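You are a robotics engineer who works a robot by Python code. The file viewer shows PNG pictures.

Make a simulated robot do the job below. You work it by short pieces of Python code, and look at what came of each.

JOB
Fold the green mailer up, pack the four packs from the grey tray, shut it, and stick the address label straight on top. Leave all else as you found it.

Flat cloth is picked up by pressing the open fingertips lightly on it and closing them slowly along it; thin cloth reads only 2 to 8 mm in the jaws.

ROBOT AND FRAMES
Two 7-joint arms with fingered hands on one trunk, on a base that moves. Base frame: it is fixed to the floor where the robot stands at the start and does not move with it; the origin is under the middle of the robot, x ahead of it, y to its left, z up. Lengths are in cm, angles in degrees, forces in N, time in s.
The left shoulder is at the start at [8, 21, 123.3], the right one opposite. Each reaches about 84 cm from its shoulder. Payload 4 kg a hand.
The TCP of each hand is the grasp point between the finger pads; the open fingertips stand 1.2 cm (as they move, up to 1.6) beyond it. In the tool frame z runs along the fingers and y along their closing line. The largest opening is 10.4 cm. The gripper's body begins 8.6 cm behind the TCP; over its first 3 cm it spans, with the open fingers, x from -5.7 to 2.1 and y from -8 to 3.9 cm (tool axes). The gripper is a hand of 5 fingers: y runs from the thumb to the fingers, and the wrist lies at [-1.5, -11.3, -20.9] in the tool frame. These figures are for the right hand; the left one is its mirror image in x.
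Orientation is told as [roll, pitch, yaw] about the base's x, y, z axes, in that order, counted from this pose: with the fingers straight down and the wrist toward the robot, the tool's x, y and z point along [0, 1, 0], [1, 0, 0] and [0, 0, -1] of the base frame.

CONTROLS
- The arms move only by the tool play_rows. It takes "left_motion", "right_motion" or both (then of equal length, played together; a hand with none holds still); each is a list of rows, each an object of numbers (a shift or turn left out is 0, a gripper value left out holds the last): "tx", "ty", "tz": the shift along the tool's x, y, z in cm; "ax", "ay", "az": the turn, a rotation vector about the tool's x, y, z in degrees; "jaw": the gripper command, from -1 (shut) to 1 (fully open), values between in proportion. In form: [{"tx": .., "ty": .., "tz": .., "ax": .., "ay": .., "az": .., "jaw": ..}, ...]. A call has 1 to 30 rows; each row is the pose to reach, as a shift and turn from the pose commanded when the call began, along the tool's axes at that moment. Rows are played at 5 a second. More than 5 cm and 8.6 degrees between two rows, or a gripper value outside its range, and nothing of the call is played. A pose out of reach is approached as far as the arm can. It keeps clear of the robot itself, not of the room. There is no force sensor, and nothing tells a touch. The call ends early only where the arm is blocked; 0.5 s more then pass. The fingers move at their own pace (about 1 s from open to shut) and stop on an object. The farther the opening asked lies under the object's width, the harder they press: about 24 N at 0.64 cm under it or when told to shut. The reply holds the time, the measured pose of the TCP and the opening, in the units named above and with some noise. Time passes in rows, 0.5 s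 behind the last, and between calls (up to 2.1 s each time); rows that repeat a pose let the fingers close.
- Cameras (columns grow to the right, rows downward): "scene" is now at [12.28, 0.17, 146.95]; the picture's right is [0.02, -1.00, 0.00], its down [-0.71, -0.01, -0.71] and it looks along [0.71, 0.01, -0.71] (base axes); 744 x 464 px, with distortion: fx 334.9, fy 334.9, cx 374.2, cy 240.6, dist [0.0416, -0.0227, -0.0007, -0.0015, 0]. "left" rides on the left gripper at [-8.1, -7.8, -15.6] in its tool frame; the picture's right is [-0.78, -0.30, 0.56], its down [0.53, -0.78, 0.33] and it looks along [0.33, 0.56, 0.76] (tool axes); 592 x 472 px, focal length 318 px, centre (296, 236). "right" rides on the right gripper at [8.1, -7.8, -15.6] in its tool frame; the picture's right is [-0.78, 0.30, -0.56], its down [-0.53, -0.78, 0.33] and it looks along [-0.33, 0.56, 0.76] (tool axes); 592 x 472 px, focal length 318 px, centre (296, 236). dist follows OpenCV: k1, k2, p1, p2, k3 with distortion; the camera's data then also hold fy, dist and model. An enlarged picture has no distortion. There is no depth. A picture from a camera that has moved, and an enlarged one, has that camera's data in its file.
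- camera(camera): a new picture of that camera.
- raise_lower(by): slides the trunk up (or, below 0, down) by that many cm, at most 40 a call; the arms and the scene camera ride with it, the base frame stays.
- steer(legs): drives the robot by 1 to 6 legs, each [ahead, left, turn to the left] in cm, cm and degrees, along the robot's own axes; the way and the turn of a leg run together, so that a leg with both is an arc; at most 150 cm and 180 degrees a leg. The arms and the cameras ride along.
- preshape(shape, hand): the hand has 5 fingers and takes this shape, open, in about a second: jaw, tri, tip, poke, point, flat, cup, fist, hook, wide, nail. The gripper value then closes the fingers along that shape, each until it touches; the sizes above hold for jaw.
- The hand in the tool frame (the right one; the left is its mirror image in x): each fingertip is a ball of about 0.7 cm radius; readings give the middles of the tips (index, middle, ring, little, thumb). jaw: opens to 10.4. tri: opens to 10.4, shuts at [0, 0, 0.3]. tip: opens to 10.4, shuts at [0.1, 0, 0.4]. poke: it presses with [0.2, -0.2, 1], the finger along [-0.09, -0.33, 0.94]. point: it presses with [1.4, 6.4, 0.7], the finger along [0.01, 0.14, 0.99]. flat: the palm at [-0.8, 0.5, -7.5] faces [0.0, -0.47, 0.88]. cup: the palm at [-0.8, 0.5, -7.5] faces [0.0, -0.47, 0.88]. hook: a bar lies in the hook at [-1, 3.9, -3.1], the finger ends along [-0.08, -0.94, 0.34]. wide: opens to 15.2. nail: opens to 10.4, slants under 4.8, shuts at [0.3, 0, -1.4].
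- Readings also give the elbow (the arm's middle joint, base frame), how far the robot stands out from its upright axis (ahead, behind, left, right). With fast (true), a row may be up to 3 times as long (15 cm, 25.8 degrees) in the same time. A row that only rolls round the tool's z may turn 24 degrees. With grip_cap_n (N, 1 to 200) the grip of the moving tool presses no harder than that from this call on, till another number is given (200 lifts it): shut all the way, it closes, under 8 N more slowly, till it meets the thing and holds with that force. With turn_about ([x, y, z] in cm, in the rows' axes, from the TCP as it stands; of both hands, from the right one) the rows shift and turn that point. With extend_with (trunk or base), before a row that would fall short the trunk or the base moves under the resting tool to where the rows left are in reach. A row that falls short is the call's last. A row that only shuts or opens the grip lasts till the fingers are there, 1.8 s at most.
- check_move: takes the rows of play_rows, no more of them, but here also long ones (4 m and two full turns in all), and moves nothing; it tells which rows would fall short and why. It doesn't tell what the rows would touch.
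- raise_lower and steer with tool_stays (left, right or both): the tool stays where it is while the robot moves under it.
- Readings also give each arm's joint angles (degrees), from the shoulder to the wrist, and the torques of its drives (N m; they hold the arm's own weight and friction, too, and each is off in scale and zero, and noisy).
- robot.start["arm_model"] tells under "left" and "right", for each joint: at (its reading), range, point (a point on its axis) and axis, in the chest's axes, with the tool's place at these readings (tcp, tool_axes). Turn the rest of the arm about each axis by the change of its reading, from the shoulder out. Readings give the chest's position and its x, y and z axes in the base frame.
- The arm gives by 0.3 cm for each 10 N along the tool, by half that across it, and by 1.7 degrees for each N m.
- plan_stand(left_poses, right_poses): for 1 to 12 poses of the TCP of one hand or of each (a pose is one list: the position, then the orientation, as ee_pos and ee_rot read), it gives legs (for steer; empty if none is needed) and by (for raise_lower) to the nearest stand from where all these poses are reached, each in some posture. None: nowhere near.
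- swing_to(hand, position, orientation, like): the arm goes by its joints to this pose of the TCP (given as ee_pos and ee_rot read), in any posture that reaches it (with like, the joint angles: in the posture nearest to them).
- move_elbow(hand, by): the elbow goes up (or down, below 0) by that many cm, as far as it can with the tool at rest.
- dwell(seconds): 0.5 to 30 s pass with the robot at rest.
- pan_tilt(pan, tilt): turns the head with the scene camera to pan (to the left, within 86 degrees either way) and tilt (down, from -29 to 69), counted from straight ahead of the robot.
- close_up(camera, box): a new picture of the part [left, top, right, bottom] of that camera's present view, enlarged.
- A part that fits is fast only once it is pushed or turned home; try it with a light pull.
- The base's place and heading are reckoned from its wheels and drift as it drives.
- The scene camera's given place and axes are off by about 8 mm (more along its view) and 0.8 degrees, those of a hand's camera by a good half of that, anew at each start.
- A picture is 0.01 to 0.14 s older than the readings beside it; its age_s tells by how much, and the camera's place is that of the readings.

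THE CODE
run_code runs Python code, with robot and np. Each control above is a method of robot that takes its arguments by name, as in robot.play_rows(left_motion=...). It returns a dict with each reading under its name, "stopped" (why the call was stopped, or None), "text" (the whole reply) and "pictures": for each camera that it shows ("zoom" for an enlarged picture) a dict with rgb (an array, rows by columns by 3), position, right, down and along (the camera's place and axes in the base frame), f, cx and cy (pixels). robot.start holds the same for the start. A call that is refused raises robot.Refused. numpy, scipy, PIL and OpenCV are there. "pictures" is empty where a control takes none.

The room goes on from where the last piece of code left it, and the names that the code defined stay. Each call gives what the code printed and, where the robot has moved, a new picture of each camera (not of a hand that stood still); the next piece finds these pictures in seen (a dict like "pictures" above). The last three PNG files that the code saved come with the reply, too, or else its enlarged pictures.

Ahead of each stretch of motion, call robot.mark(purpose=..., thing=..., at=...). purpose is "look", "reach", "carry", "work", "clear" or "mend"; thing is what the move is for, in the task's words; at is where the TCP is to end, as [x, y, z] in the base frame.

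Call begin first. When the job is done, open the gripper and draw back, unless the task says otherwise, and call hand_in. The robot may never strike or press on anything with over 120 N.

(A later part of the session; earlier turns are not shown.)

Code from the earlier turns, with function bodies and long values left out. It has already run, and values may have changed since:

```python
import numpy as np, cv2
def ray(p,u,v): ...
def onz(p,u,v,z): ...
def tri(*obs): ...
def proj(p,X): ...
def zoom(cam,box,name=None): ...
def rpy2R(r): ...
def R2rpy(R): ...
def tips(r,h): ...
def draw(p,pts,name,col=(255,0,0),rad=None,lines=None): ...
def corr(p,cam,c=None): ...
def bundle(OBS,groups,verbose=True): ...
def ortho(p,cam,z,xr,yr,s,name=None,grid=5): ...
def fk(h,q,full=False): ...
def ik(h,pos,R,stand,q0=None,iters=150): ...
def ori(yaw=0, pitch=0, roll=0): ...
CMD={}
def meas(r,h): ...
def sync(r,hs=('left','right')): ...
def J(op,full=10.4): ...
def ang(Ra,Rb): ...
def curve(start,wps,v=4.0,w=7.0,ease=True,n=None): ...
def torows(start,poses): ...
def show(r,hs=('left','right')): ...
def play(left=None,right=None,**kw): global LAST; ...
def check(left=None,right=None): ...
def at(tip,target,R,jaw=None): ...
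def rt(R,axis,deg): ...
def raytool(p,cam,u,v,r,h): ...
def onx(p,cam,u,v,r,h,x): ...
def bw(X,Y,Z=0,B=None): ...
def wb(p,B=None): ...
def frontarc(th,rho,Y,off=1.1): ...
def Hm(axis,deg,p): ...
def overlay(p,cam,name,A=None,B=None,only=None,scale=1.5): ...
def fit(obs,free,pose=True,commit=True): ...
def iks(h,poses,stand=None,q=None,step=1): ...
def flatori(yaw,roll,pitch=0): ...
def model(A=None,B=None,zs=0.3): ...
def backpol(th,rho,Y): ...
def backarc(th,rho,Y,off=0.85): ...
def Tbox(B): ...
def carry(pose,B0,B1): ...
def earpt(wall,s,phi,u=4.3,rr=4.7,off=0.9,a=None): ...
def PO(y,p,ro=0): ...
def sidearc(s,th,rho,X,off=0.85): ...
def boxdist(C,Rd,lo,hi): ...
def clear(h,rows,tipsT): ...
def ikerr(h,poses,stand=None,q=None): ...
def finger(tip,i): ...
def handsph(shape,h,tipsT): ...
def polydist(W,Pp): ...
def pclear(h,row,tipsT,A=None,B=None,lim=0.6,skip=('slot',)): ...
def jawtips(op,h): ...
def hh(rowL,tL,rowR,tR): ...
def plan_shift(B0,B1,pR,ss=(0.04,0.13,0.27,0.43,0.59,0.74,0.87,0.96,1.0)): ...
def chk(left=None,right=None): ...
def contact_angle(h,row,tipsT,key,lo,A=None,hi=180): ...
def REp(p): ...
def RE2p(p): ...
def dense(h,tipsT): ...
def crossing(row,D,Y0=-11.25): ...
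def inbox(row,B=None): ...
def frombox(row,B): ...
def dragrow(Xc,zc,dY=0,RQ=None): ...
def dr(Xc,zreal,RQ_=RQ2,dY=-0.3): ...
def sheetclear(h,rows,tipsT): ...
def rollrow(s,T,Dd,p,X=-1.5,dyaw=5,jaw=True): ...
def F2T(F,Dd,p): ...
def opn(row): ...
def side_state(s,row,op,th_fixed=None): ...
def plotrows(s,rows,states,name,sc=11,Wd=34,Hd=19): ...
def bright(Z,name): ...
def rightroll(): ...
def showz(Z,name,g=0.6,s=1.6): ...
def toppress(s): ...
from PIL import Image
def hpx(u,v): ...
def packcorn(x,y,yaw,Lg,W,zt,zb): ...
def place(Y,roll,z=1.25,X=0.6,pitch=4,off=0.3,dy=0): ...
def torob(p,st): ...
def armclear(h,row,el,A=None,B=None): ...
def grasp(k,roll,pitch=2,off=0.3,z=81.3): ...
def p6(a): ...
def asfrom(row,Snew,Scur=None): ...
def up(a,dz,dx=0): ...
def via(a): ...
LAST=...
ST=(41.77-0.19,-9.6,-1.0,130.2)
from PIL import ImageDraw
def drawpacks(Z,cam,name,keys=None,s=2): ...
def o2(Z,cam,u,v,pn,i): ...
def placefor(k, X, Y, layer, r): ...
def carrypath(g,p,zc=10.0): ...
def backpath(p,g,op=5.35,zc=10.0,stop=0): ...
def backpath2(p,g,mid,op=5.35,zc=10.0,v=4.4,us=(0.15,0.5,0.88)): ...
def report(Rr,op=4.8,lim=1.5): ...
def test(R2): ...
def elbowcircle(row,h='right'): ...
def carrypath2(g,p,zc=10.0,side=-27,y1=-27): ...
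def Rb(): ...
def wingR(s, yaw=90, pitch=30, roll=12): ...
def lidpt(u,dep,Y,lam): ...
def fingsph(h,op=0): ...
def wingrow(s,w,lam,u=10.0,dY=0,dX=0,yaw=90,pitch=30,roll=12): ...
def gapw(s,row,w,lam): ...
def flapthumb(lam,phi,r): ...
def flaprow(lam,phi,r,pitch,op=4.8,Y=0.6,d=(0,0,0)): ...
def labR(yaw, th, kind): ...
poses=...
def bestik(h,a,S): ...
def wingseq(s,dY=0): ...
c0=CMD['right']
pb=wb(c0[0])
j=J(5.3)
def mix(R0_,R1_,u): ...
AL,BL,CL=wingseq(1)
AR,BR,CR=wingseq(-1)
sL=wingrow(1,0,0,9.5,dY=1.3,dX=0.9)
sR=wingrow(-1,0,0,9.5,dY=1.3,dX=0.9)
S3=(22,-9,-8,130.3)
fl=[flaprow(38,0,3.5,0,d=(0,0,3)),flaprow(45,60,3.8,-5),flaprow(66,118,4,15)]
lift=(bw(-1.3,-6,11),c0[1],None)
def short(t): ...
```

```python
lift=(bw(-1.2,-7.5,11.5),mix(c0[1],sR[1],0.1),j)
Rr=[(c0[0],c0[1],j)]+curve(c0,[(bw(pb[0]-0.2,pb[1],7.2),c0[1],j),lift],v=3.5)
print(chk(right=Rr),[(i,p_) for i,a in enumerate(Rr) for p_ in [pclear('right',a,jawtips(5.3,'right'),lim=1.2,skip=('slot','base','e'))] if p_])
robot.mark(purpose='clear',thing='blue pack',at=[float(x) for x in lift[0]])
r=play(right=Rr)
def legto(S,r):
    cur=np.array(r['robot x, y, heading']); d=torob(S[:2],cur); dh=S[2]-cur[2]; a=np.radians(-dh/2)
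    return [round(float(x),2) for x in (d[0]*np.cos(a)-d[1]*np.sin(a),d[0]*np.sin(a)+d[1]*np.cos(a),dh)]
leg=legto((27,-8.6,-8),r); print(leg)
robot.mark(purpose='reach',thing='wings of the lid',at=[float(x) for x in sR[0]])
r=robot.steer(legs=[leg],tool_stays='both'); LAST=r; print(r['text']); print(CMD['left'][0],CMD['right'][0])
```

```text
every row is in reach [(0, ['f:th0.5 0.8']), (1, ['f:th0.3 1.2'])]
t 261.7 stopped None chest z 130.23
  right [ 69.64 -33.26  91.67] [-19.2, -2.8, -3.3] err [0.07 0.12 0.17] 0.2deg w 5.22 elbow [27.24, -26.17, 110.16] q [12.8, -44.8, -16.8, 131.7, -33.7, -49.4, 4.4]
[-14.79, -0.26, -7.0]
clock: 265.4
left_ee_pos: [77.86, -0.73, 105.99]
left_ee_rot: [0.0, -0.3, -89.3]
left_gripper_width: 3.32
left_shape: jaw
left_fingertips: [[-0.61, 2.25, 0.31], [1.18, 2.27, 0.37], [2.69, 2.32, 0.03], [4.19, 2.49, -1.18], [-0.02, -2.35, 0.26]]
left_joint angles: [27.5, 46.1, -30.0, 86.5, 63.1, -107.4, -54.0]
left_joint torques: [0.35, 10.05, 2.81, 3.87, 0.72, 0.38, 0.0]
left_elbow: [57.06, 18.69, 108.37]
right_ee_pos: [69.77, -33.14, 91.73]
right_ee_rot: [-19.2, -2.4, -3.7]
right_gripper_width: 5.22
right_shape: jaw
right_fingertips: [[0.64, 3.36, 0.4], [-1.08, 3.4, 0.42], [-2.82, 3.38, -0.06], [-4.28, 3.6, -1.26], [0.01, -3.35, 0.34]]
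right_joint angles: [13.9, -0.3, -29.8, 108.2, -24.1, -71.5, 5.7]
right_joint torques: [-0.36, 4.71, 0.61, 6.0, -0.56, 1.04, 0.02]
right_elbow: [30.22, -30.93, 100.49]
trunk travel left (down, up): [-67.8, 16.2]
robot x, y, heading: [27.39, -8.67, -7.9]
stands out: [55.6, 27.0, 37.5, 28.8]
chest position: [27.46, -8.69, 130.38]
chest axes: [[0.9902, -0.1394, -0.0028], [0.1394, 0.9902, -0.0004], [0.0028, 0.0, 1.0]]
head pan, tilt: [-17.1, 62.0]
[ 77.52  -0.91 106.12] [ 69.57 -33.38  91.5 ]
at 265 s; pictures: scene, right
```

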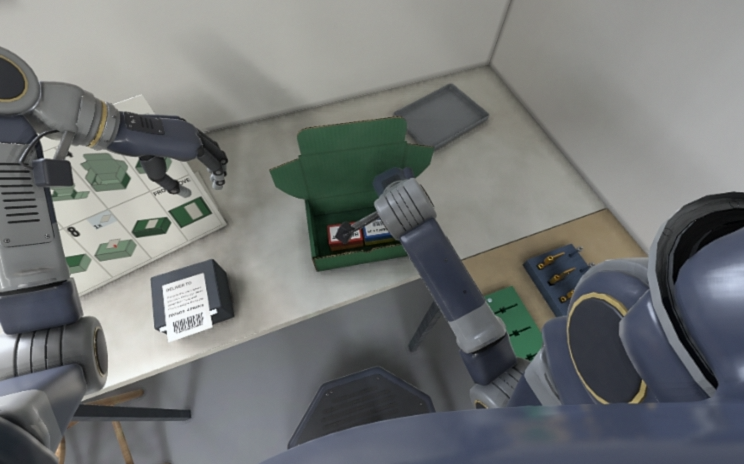

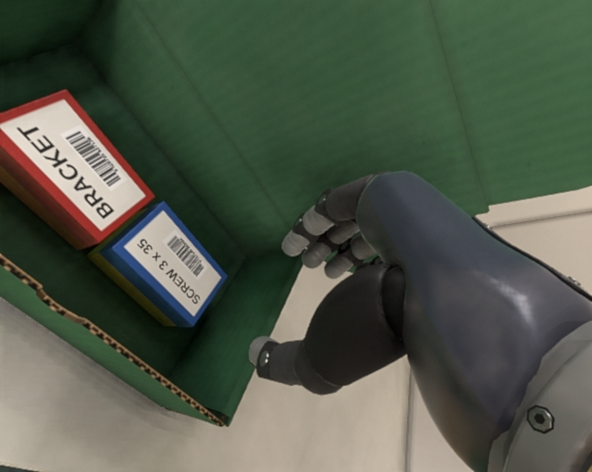

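```python
sync(LAST); ST=(27.17,-8.69,-7.9,130.35)
Zbox=zoom('scene',[262,108,442,278]); overlay(Zbox,'scene','box.png',only=['f','b','lid','tuck','wL','wR','oL','oR'],scale=2)
c0=CMD['right']
def towings():
    Rr=curve(c0,[(bw(-0.8,-15,12.7),mix(c0[1],sR[1],0.45),-1),(bw(2.5,-22.3,13.5),mix(c0[1],sR[1],0.88),-1),sR],v=4.0,w=7.5)
    L=curve(CMD['left'],[(bw(5.5,23,17),mix(CMD['left'][1],sL[1],0.75),-1),sL],v=3,w=5,n=len(Rr))
    return L,Rr
L,Rr=towings()
print(len(L),len(Rr),chk(left=L,right=Rr))
print(chk(right=Rr+[AR[-1],BR[-1],CR[-1],(bw(-5,-15,17),mix(CR[-1][1],fl[0][1],0.3))]+fl))
print([(i,p_) for i,a in enumerate(Rr) for p_ in [pclear('right',a,jawtips(5.3 if i<3 else 0,'right'),lim=1.2,skip=('slot','base','e'))] if p_])
iks('right',Rr[::2])
```

```text
16 16 every row is in reach
every row is in reach
[(15, ['wR:f1.2 0.8'])]
[ 69.58 -33.59  91.79] q [ 15.  -2. -28. 109. -21. -69.   1.] e 0.0 elb [ 29. -30. 100.] wrist [ 57. -28. 111.]
[ 68.91 -35.67  92.07] q [ 21.  -6. -20. 113.  -1. -62. -24.] e 0.0 elb [ 27. -29. 101.] wrist [ 55. -34. 111.]
[ 68.44 -38.02  92.37] q [ 26.  -5. -10. 111.  24. -66. -51.] e 0.0 elb [ 28. -28. 101.] wrist [ 54. -40. 111.]
[ 68.27 -40.43  92.66] q [ 32.   1.  -3. 105.  42. -77. -71.] e 0.0 elb [ 31. -30. 100.] wrist [ 54. -47. 110.]
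[ 68.37 -43.35  92.93] q [ 41.  11.  -4.  93.  54. -90. -85.] e 0.0 elb [ 34. -33. 101.] wrist [ 55. -54. 110.]
[ 68.79 -46.6   93.18] q [ 56.  23. -20.  77.  67. -96. -95.] e 0.0 elb [ 36. -40. 102.] wrist [ 57. -60. 109.]
[ 69.58 -48.54  93.44] q [  64.   38.  -41.   59.   87.  -96. -106.] e 0.0 elb [ 36. -47. 106.] wrist [ 60. -65. 107.]
[ 73.02 -47.91  93.68] q [  54.   51.  -49.   37.  101.  -98. -118.] e 0.0 elb [ 41. -51. 111.] wrist [ 67. -67. 106.]
at 265 s; pictures: scene, box.png
```

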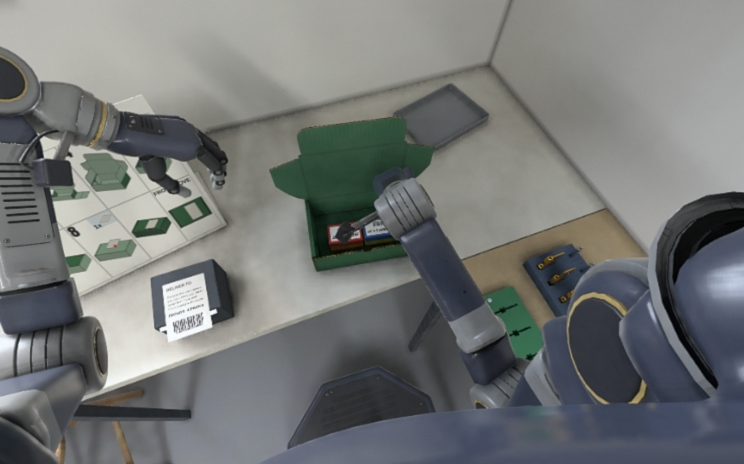

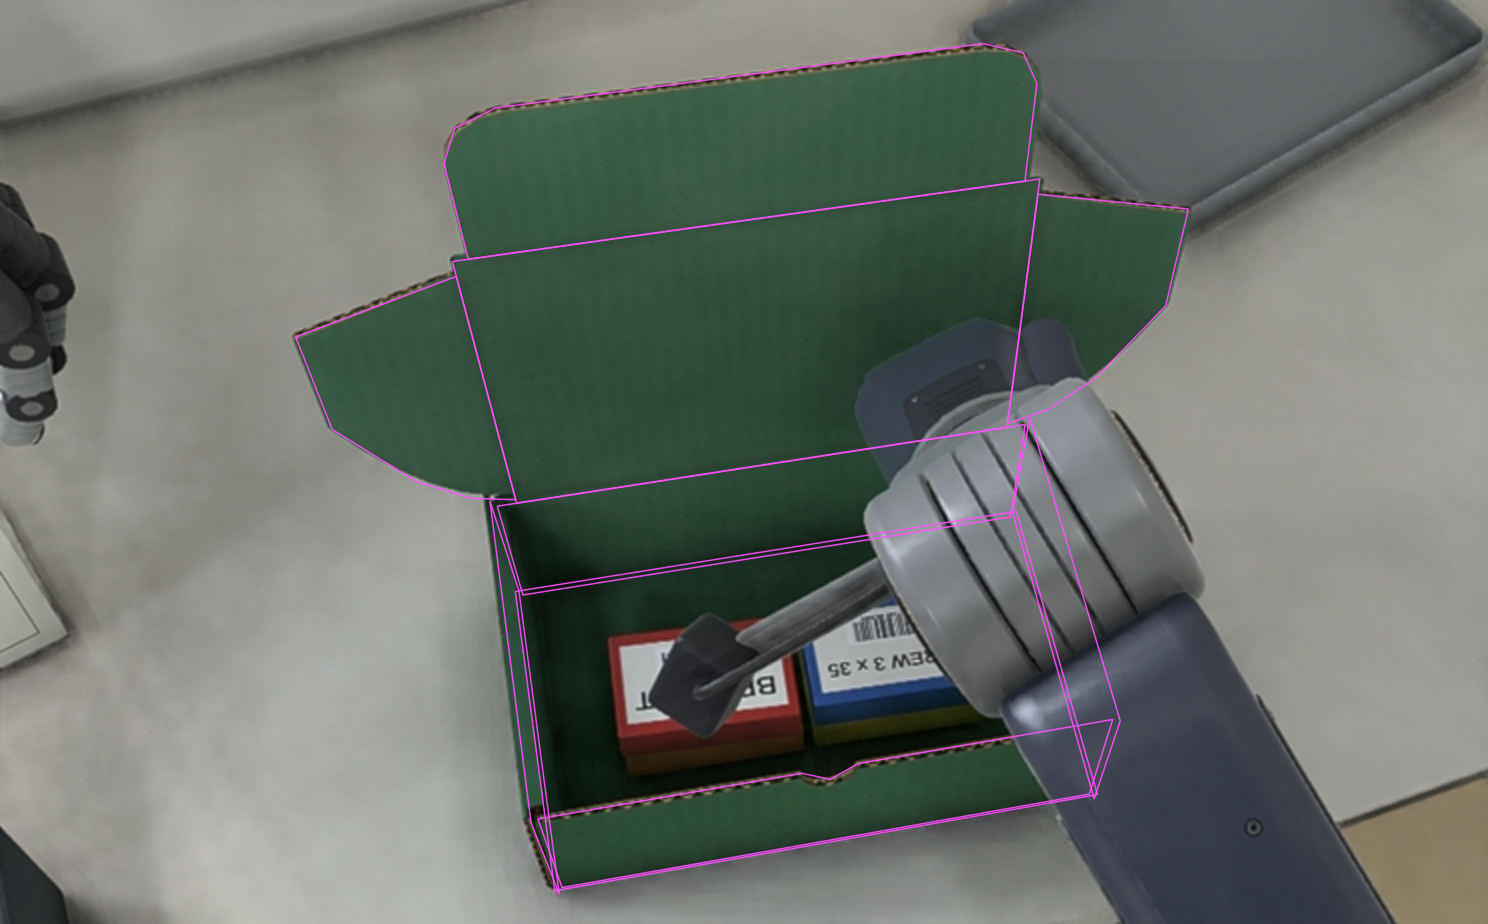

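```python
robot.mark(purpose='reach',thing='wings of the lid',at=[float(x) for x in sR[0]])
r=play(left=L,right=Rr,grip_cap_n=200)
print(r['left_fingertips'],r['right_fingertips'])
def drawhand(Z,cam,h,name,im=None,s=2,T=None):
    c=corr(Z,cam); im=im or Image.fromarray((255*(np.asarray(Z['rgb'])/255.)**0.6).astype(np.uint8)).resize((Z['rgb'].shape[1]*s,Z['rgb'].shape[0]*s),Image.LANCZOS); d=ImageDraw.Draw(im)
    p,R=meas(LAST,h); T=np.array(LAST[h+'_fingertips'],float).copy()
    if h=='right': T[:,0]*=-1
    for i in range(4):
        for Jp,rr in zip(finger(T[i],i)[1:],(0.95,0.82,0.7)):
            X=p+R@(Jp*[(-1 if h=='right' else 1),1,1]); uv=(proj(c,X)[0]+0.25)*s; rp=rr*c['f']/((X-c['position'])@c['along'])*s
            d.ellipse([uv[0]-rp,uv[1]-rp,uv[0]+rp,uv[1]+rp],outline=[(255,0,0),(255,255,0),(0,255,255),(255,0,255)][i])
    im.save(name); return im
ZL=zoom('scene',[235,140,310,215]); drawhand(ZL,'scene','left','l.png')
ZR=zoom('scene',[395,115,470,190]); drawhand(ZR,'scene','right','r.png');
```

```text
t 269.2 stopped None chest z 130.32
  left [83.24 -8.48 93.88] [13.9, -29.0, -110.0] err [-0.22 -0.29  0.15] 0.3deg w 0.0 elbow [56.58, 15.78, 106.94] q [19.2, 43.3, -25.4, 44.6, 84.4, -89.5, -108.4]
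  right [ 74.33 -47.65  93.57] [-13.8, -29.5, 83.8] err [ 0.01 -0.15 -0.16] 0.2deg w 0.0 elbow [47.13, -45.96, 109.08] q [37.9, 49.3, -1.7, 31.1, 63.1, -110.4, -123.3]
[[-0.61, 0.37, 0.35], [1.05, 0.22, 0.27], [2.85, 0.43, 0.17], [4.26, 0.57, -1.24], [0.08, -0.03, 0.12]] [[0.77, -0.22, 0.19], [-1.08, -0.21, 0.12], [-2.84, 0.34, 0.09], [-4.15, 0.46, -1.18], [0.0, 1.55, -0.61]]
at 269 s; pictures: scene, right, left, l.png, r.png
```

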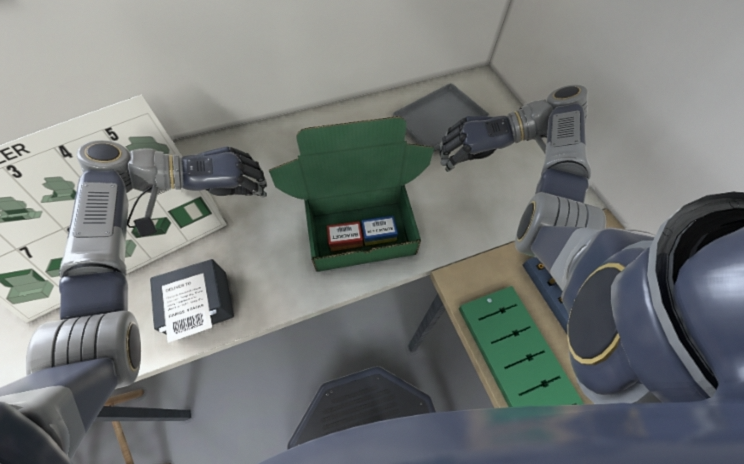

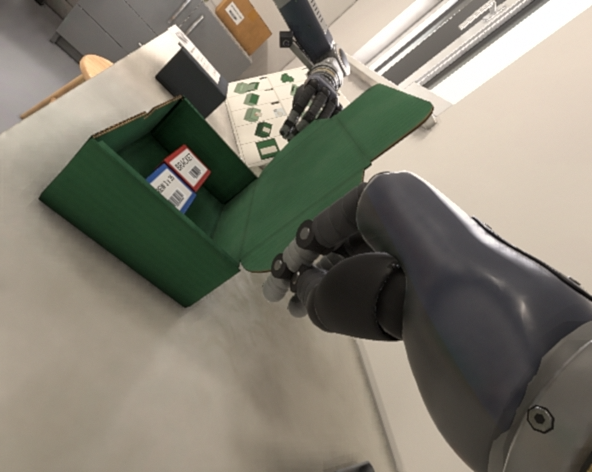

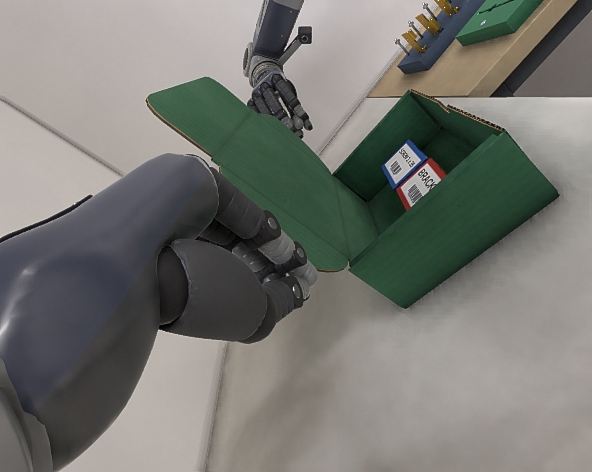

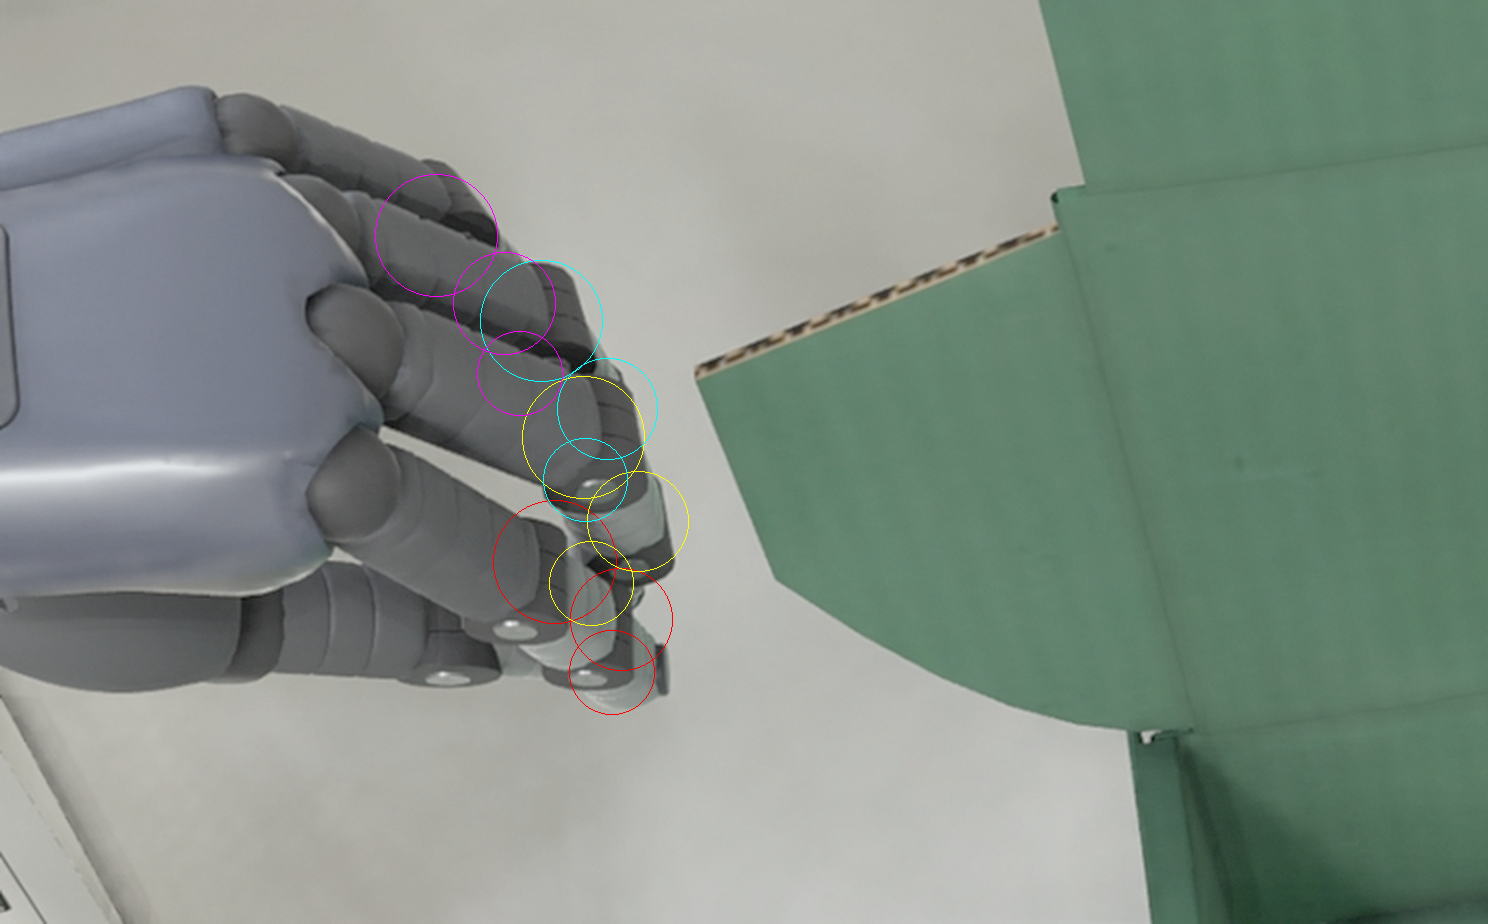

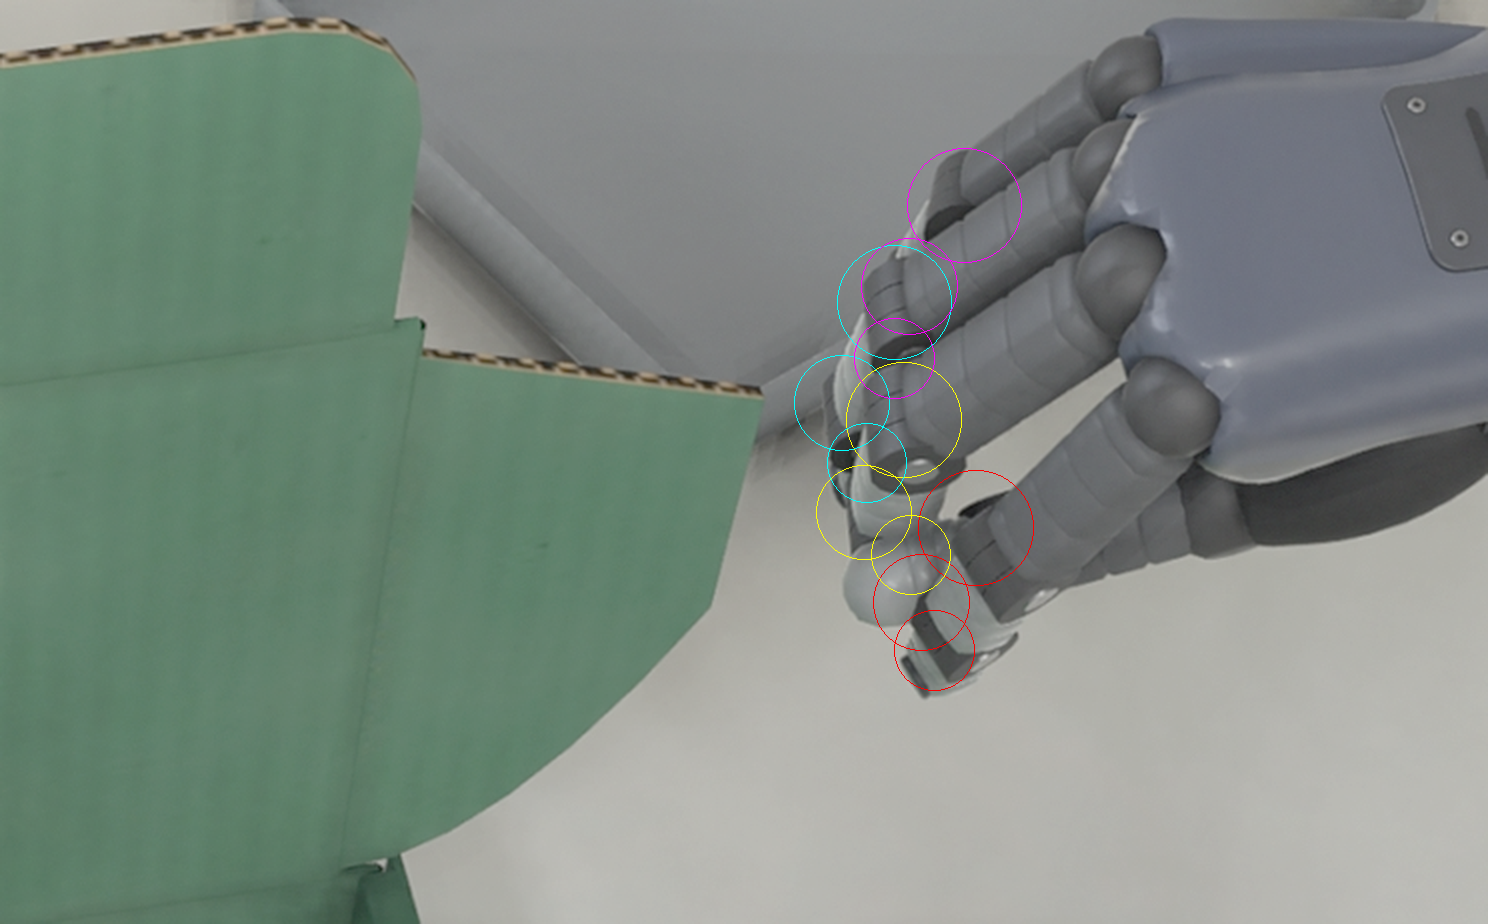

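```python
r=play(left=[(CMD['left'][0],CMD['left'][1],J(0.6))],right=[(CMD['right'][0],CMD['right'][1],J(0.6))])
print(r['left_fingertips'],r['right_fingertips'])
ZL=zoom('scene',[235,140,310,215]); drawhand(ZL,'scene','left','l.png')
ZR=zoom('scene',[395,115,470,190]); drawhand(ZR,'scene','right','r.png');
ZH=zoom('left',[170,150,370,340]); drawhand(ZH,'left','left','h.png');
```

```text
t 274.7 stopped None chest z 130.32
  left [83.29 -8.5  93.89] [13.8, -29.0, -109.9] err [-0.17 -0.31  0.16] 0.3deg w 0.55 elbow [56.82, 15.19, 107.31] q [19.1, 43.3, -25.4, 44.5, 84.4, -89.5, -108.3]
  right [ 74.36 -47.68  93.55] [-13.8, -29.5, 83.6] err [ 0.04 -0.18 -0.18] 0.3deg w 0.18 elbow [47.13, -45.96, 109.08] q [37.9, 49.3, -1.7, 31.1, 63.1, -110.3, -123.2]
[[-0.62, 0.96, 0.31], [1.1, 1.07, 0.4], [2.81, 1.01, 0.07], [4.3, 1.2, -1.18], [-0.03, -1.11, 0.31]] [[0.66, 0.0, 0.12], [-1.12, -0.29, -0.17], [-2.79, 1.02, 0.04], [-4.21, 1.32, -1.23], [-0.14, 1.43, -0.71]]
at 275 s; pictures: scene, left, l.png, r.png, h.png
```

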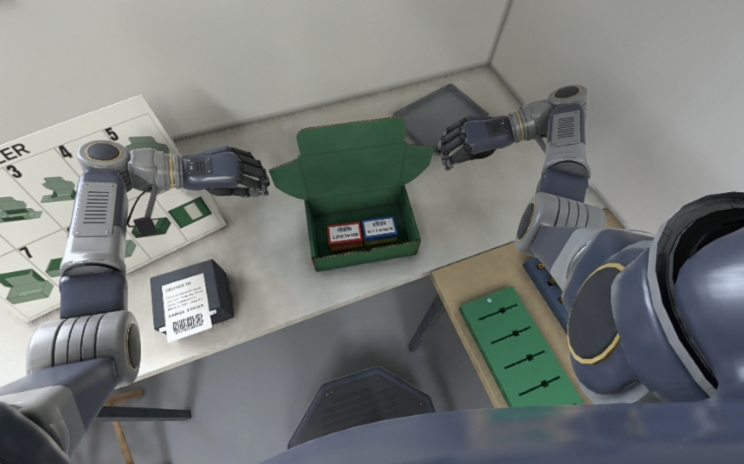

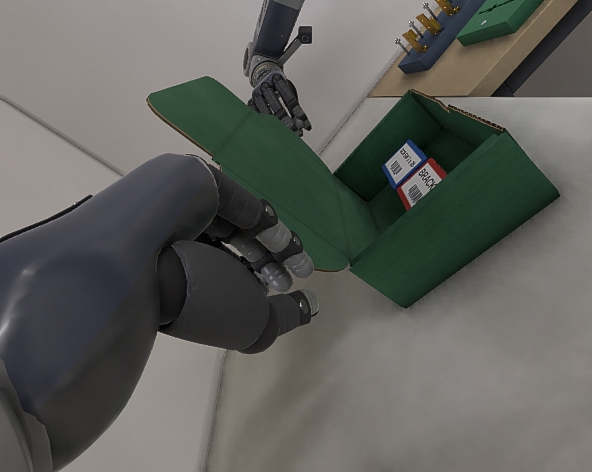

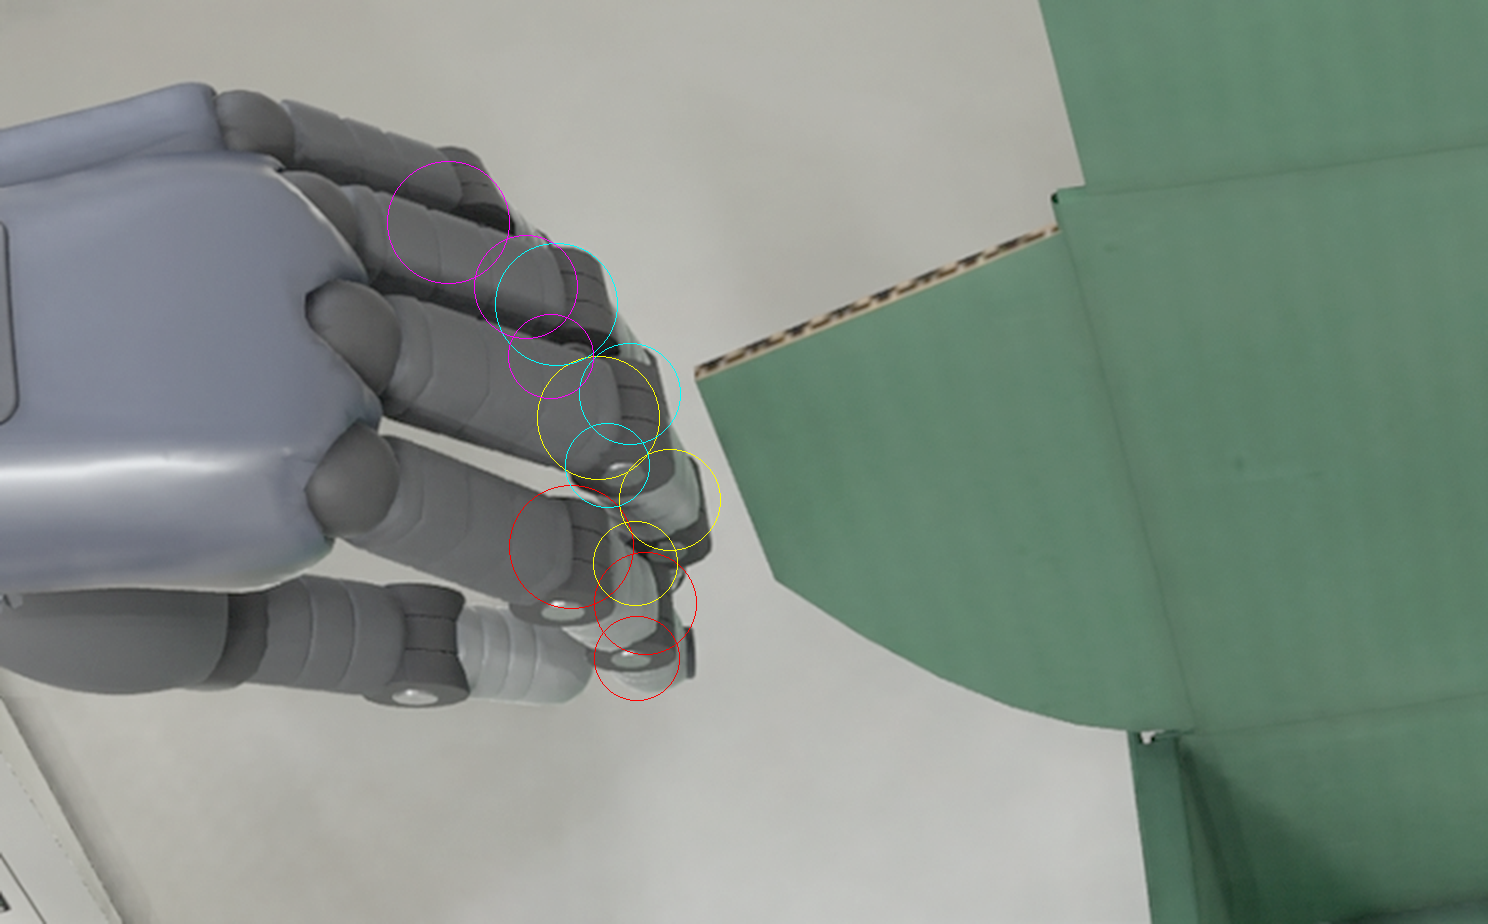

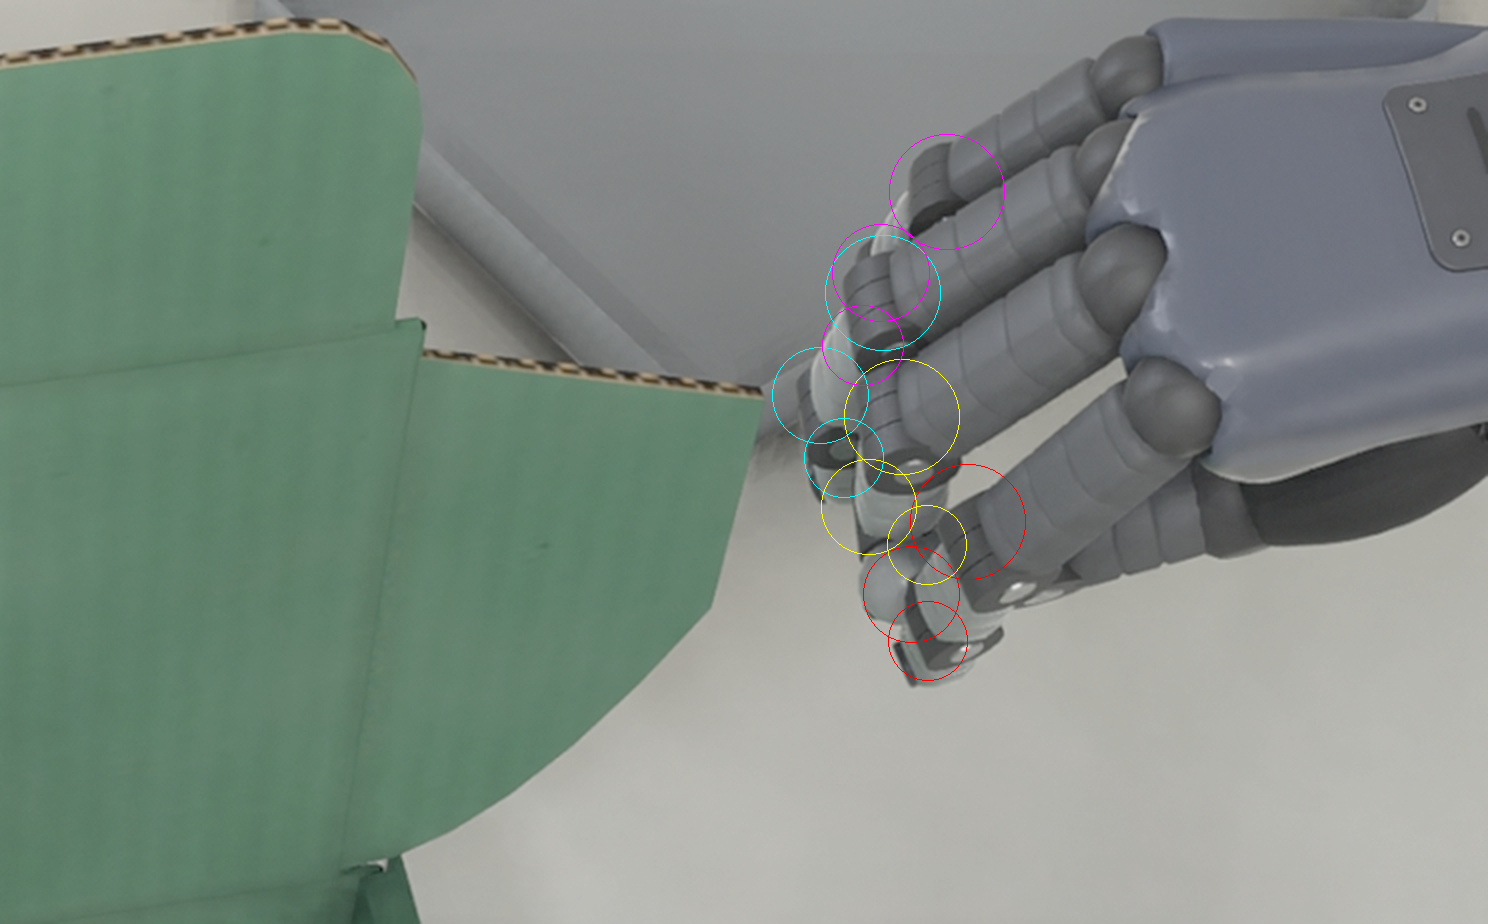

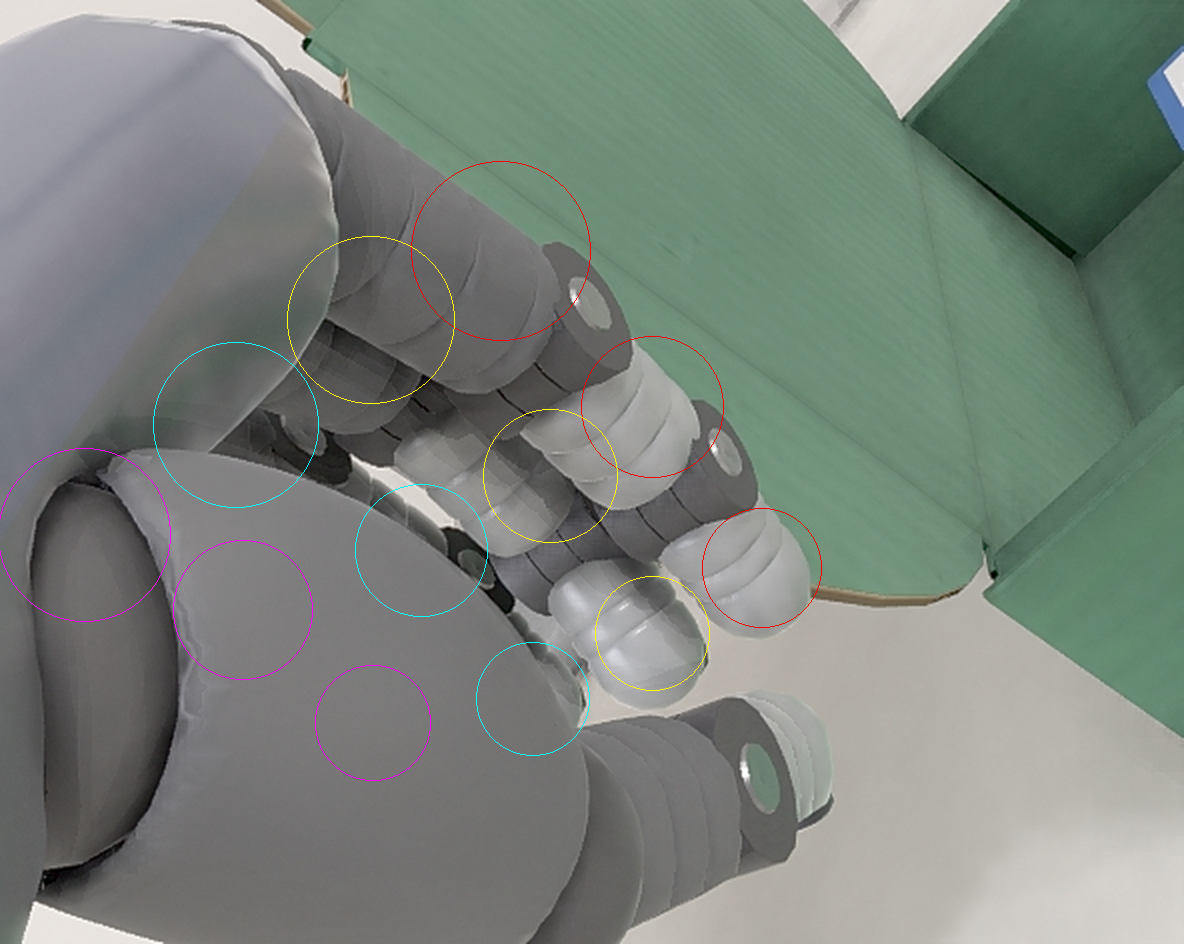

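```python
c=CMD['right']; out=bw(0,-1,0)-bw(0,0,0)
robot.mark(purpose='mend',thing='right thumb wedged between the fingers',at=[float(x) for x in c[0]+2.2*out])
r=play(right=[(c[0]+1.5*out,c[1],None),(c[0]+2.2*out,c[1],J(4.5)),(c[0]+2.2*out,c[1],J(4.5))]); print(r['right_fingertips'])
if r['right_fingertips'][4][1]<-2:
    robot.mark(purpose='reach',thing='right wing of the lid',at=[float(x) for x in c[0]])
    r=play(right=[(c[0]+2.0*out,c[1],J(0.6)),(c[0]+1.4*out,c[1],J(0.6)),(c[0]+0.6*out,c[1],J(0.6)),(c[0],c[1],J(0.6))]); print(r['right_fingertips'])
ZR=zoom('scene',[395,115,470,190]); drawhand(ZR,'scene','right','r.png');
```

```text
t 276.3 stopped None chest z 130.32
  right [ 73.79 -49.87  93.6 ] [-13.8, -29.5, 83.7] err [-0.04 -0.23 -0.13] 0.2deg w 4.4 elbow [47.32, -47.6, 110.62] q [39.9, 53.2, -2.3, 24.4, 62.0, -110.6, -127.0]
[[0.65, 2.98, 0.38], [-1.12, 2.88, 0.42], [-2.79, 3.0, 0.16], [-4.31, 3.07, -1.23], [0.01, -3.03, 0.32]]
t 277.6 stopped None chest z 130.32
  right [ 74.1  -47.57  93.63] [-13.8, -29.4, 83.6] err [-0.22 -0.07 -0.1 ] 0.2deg w 0.64 elbow [46.96, -45.95, 109.33] q [37.8, 49.1, -1.4, 31.5, 62.8, -110.5, -123.1]
[[0.61, 0.7, 0.31], [-1.09, 0.89, 0.27], [-2.77, 1.07, 0.1], [-4.25, 1.18, -1.19], [0.06, -0.82, 0.27]]
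at 278 s; pictures: scene, right, r.png
```

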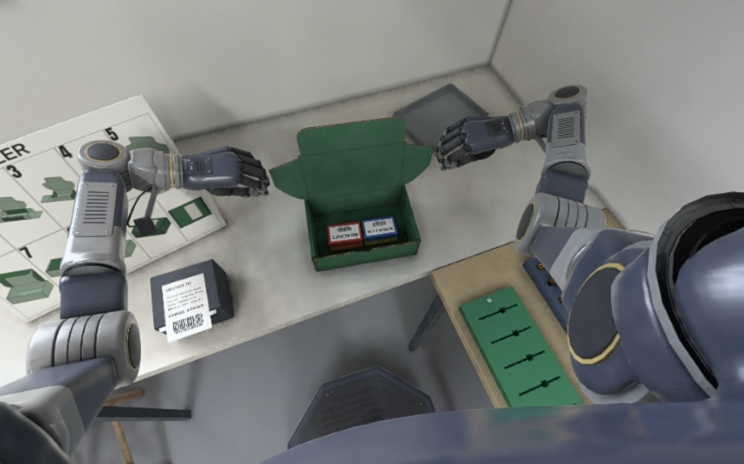

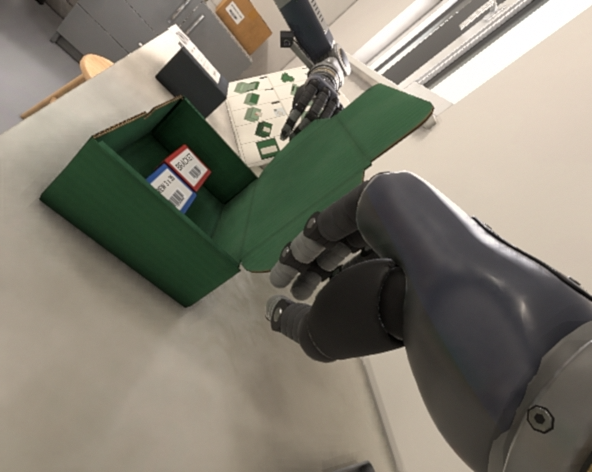

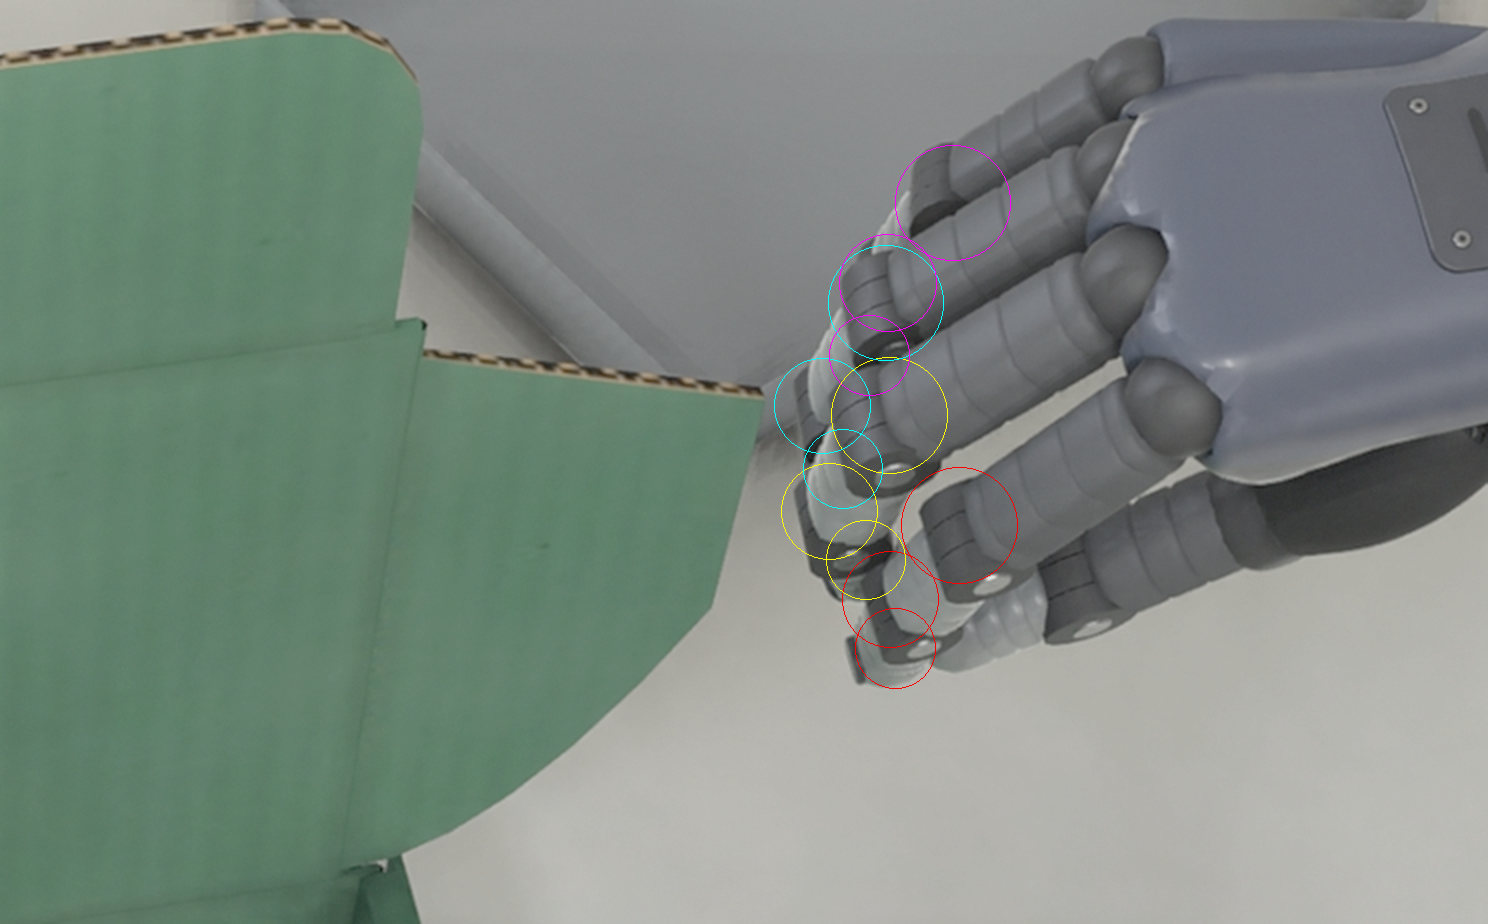

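```python
jw=J(0.6)
def wr(s,w,l,u,roll,yaw=90,dY=0,dX=0): a=wingrow(s,w,l,u,roll=roll,yaw=yaw,dY=dY+(0.1 if s>0 else -0.1),dX=dX); return (a[0],a[1],None)
def stA(s): return [wr(s,0,0,9.5,12,94,0.8,0.55),wr(s,0,0,9.5,12,97,0.1,0.35),wr(s,4,1,9.5,12,98,-0.35),wr(s,12,3,9.5,12,98,-0.4),wr(s,21,4.5,9.5,12,98,-0.4),wr(s,30,6,9.5,12,97,-0.4)]
L=stA(1); Rr=stA(-1); c=chk(left=L,right=Rr); print(c)
if 'every' in c:
    robot.mark(purpose='work',thing='wings of the lid',at=[float(x) for x in Rr[-1][0]])
    r=play(left=L,right=Rr); print(r['left_fingertips'],r['right_fingertips'])
    Zbox=zoom('scene',[255,108,455,278]); overlay(Zbox,'scene','box.png',A={'wL':33,'wR':33,'lid':6},only=['f','b','lid','tuck','wL','wR'],scale=2)
```

```text
every row is in reach
t 279.3 stopped None chest z 130.34
  left [78.33 -9.41 93.77] [13.7, -27.7, -116.9] err [-0.1  -0.26  0.29] 0.3deg w 0.63 elbow [54.42, 15.77, 105.89] q [21.3, 37.9, -29.6, 54.7, 83.5, -93.4, -106.2]
  right [ 70.1  -44.31  93.34] [-13.5, -27.7, 90.4] err [-0.18 -0.08 -0.14] 0.2deg w 0.75 elbow [43.73, -44.44, 106.48] q [41.0, 40.8, -11.0, 46.4, 68.5, -115.3, -119.5]
[[-0.62, 0.96, 0.31], [1.1, 1.07, 0.4], [2.83, 0.96, 0.04], [4.3, 1.2, -1.18], [-0.03, -1.11, 0.31]] [[0.57, 0.95, 0.41], [-1.1, 1.04, 0.29], [-2.69, 1.14, 0.01], [-4.25, 1.18, -1.19], [-0.06, -1.05, 0.25]]
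at 279 s; pictures: scene, right, left, box.png
```

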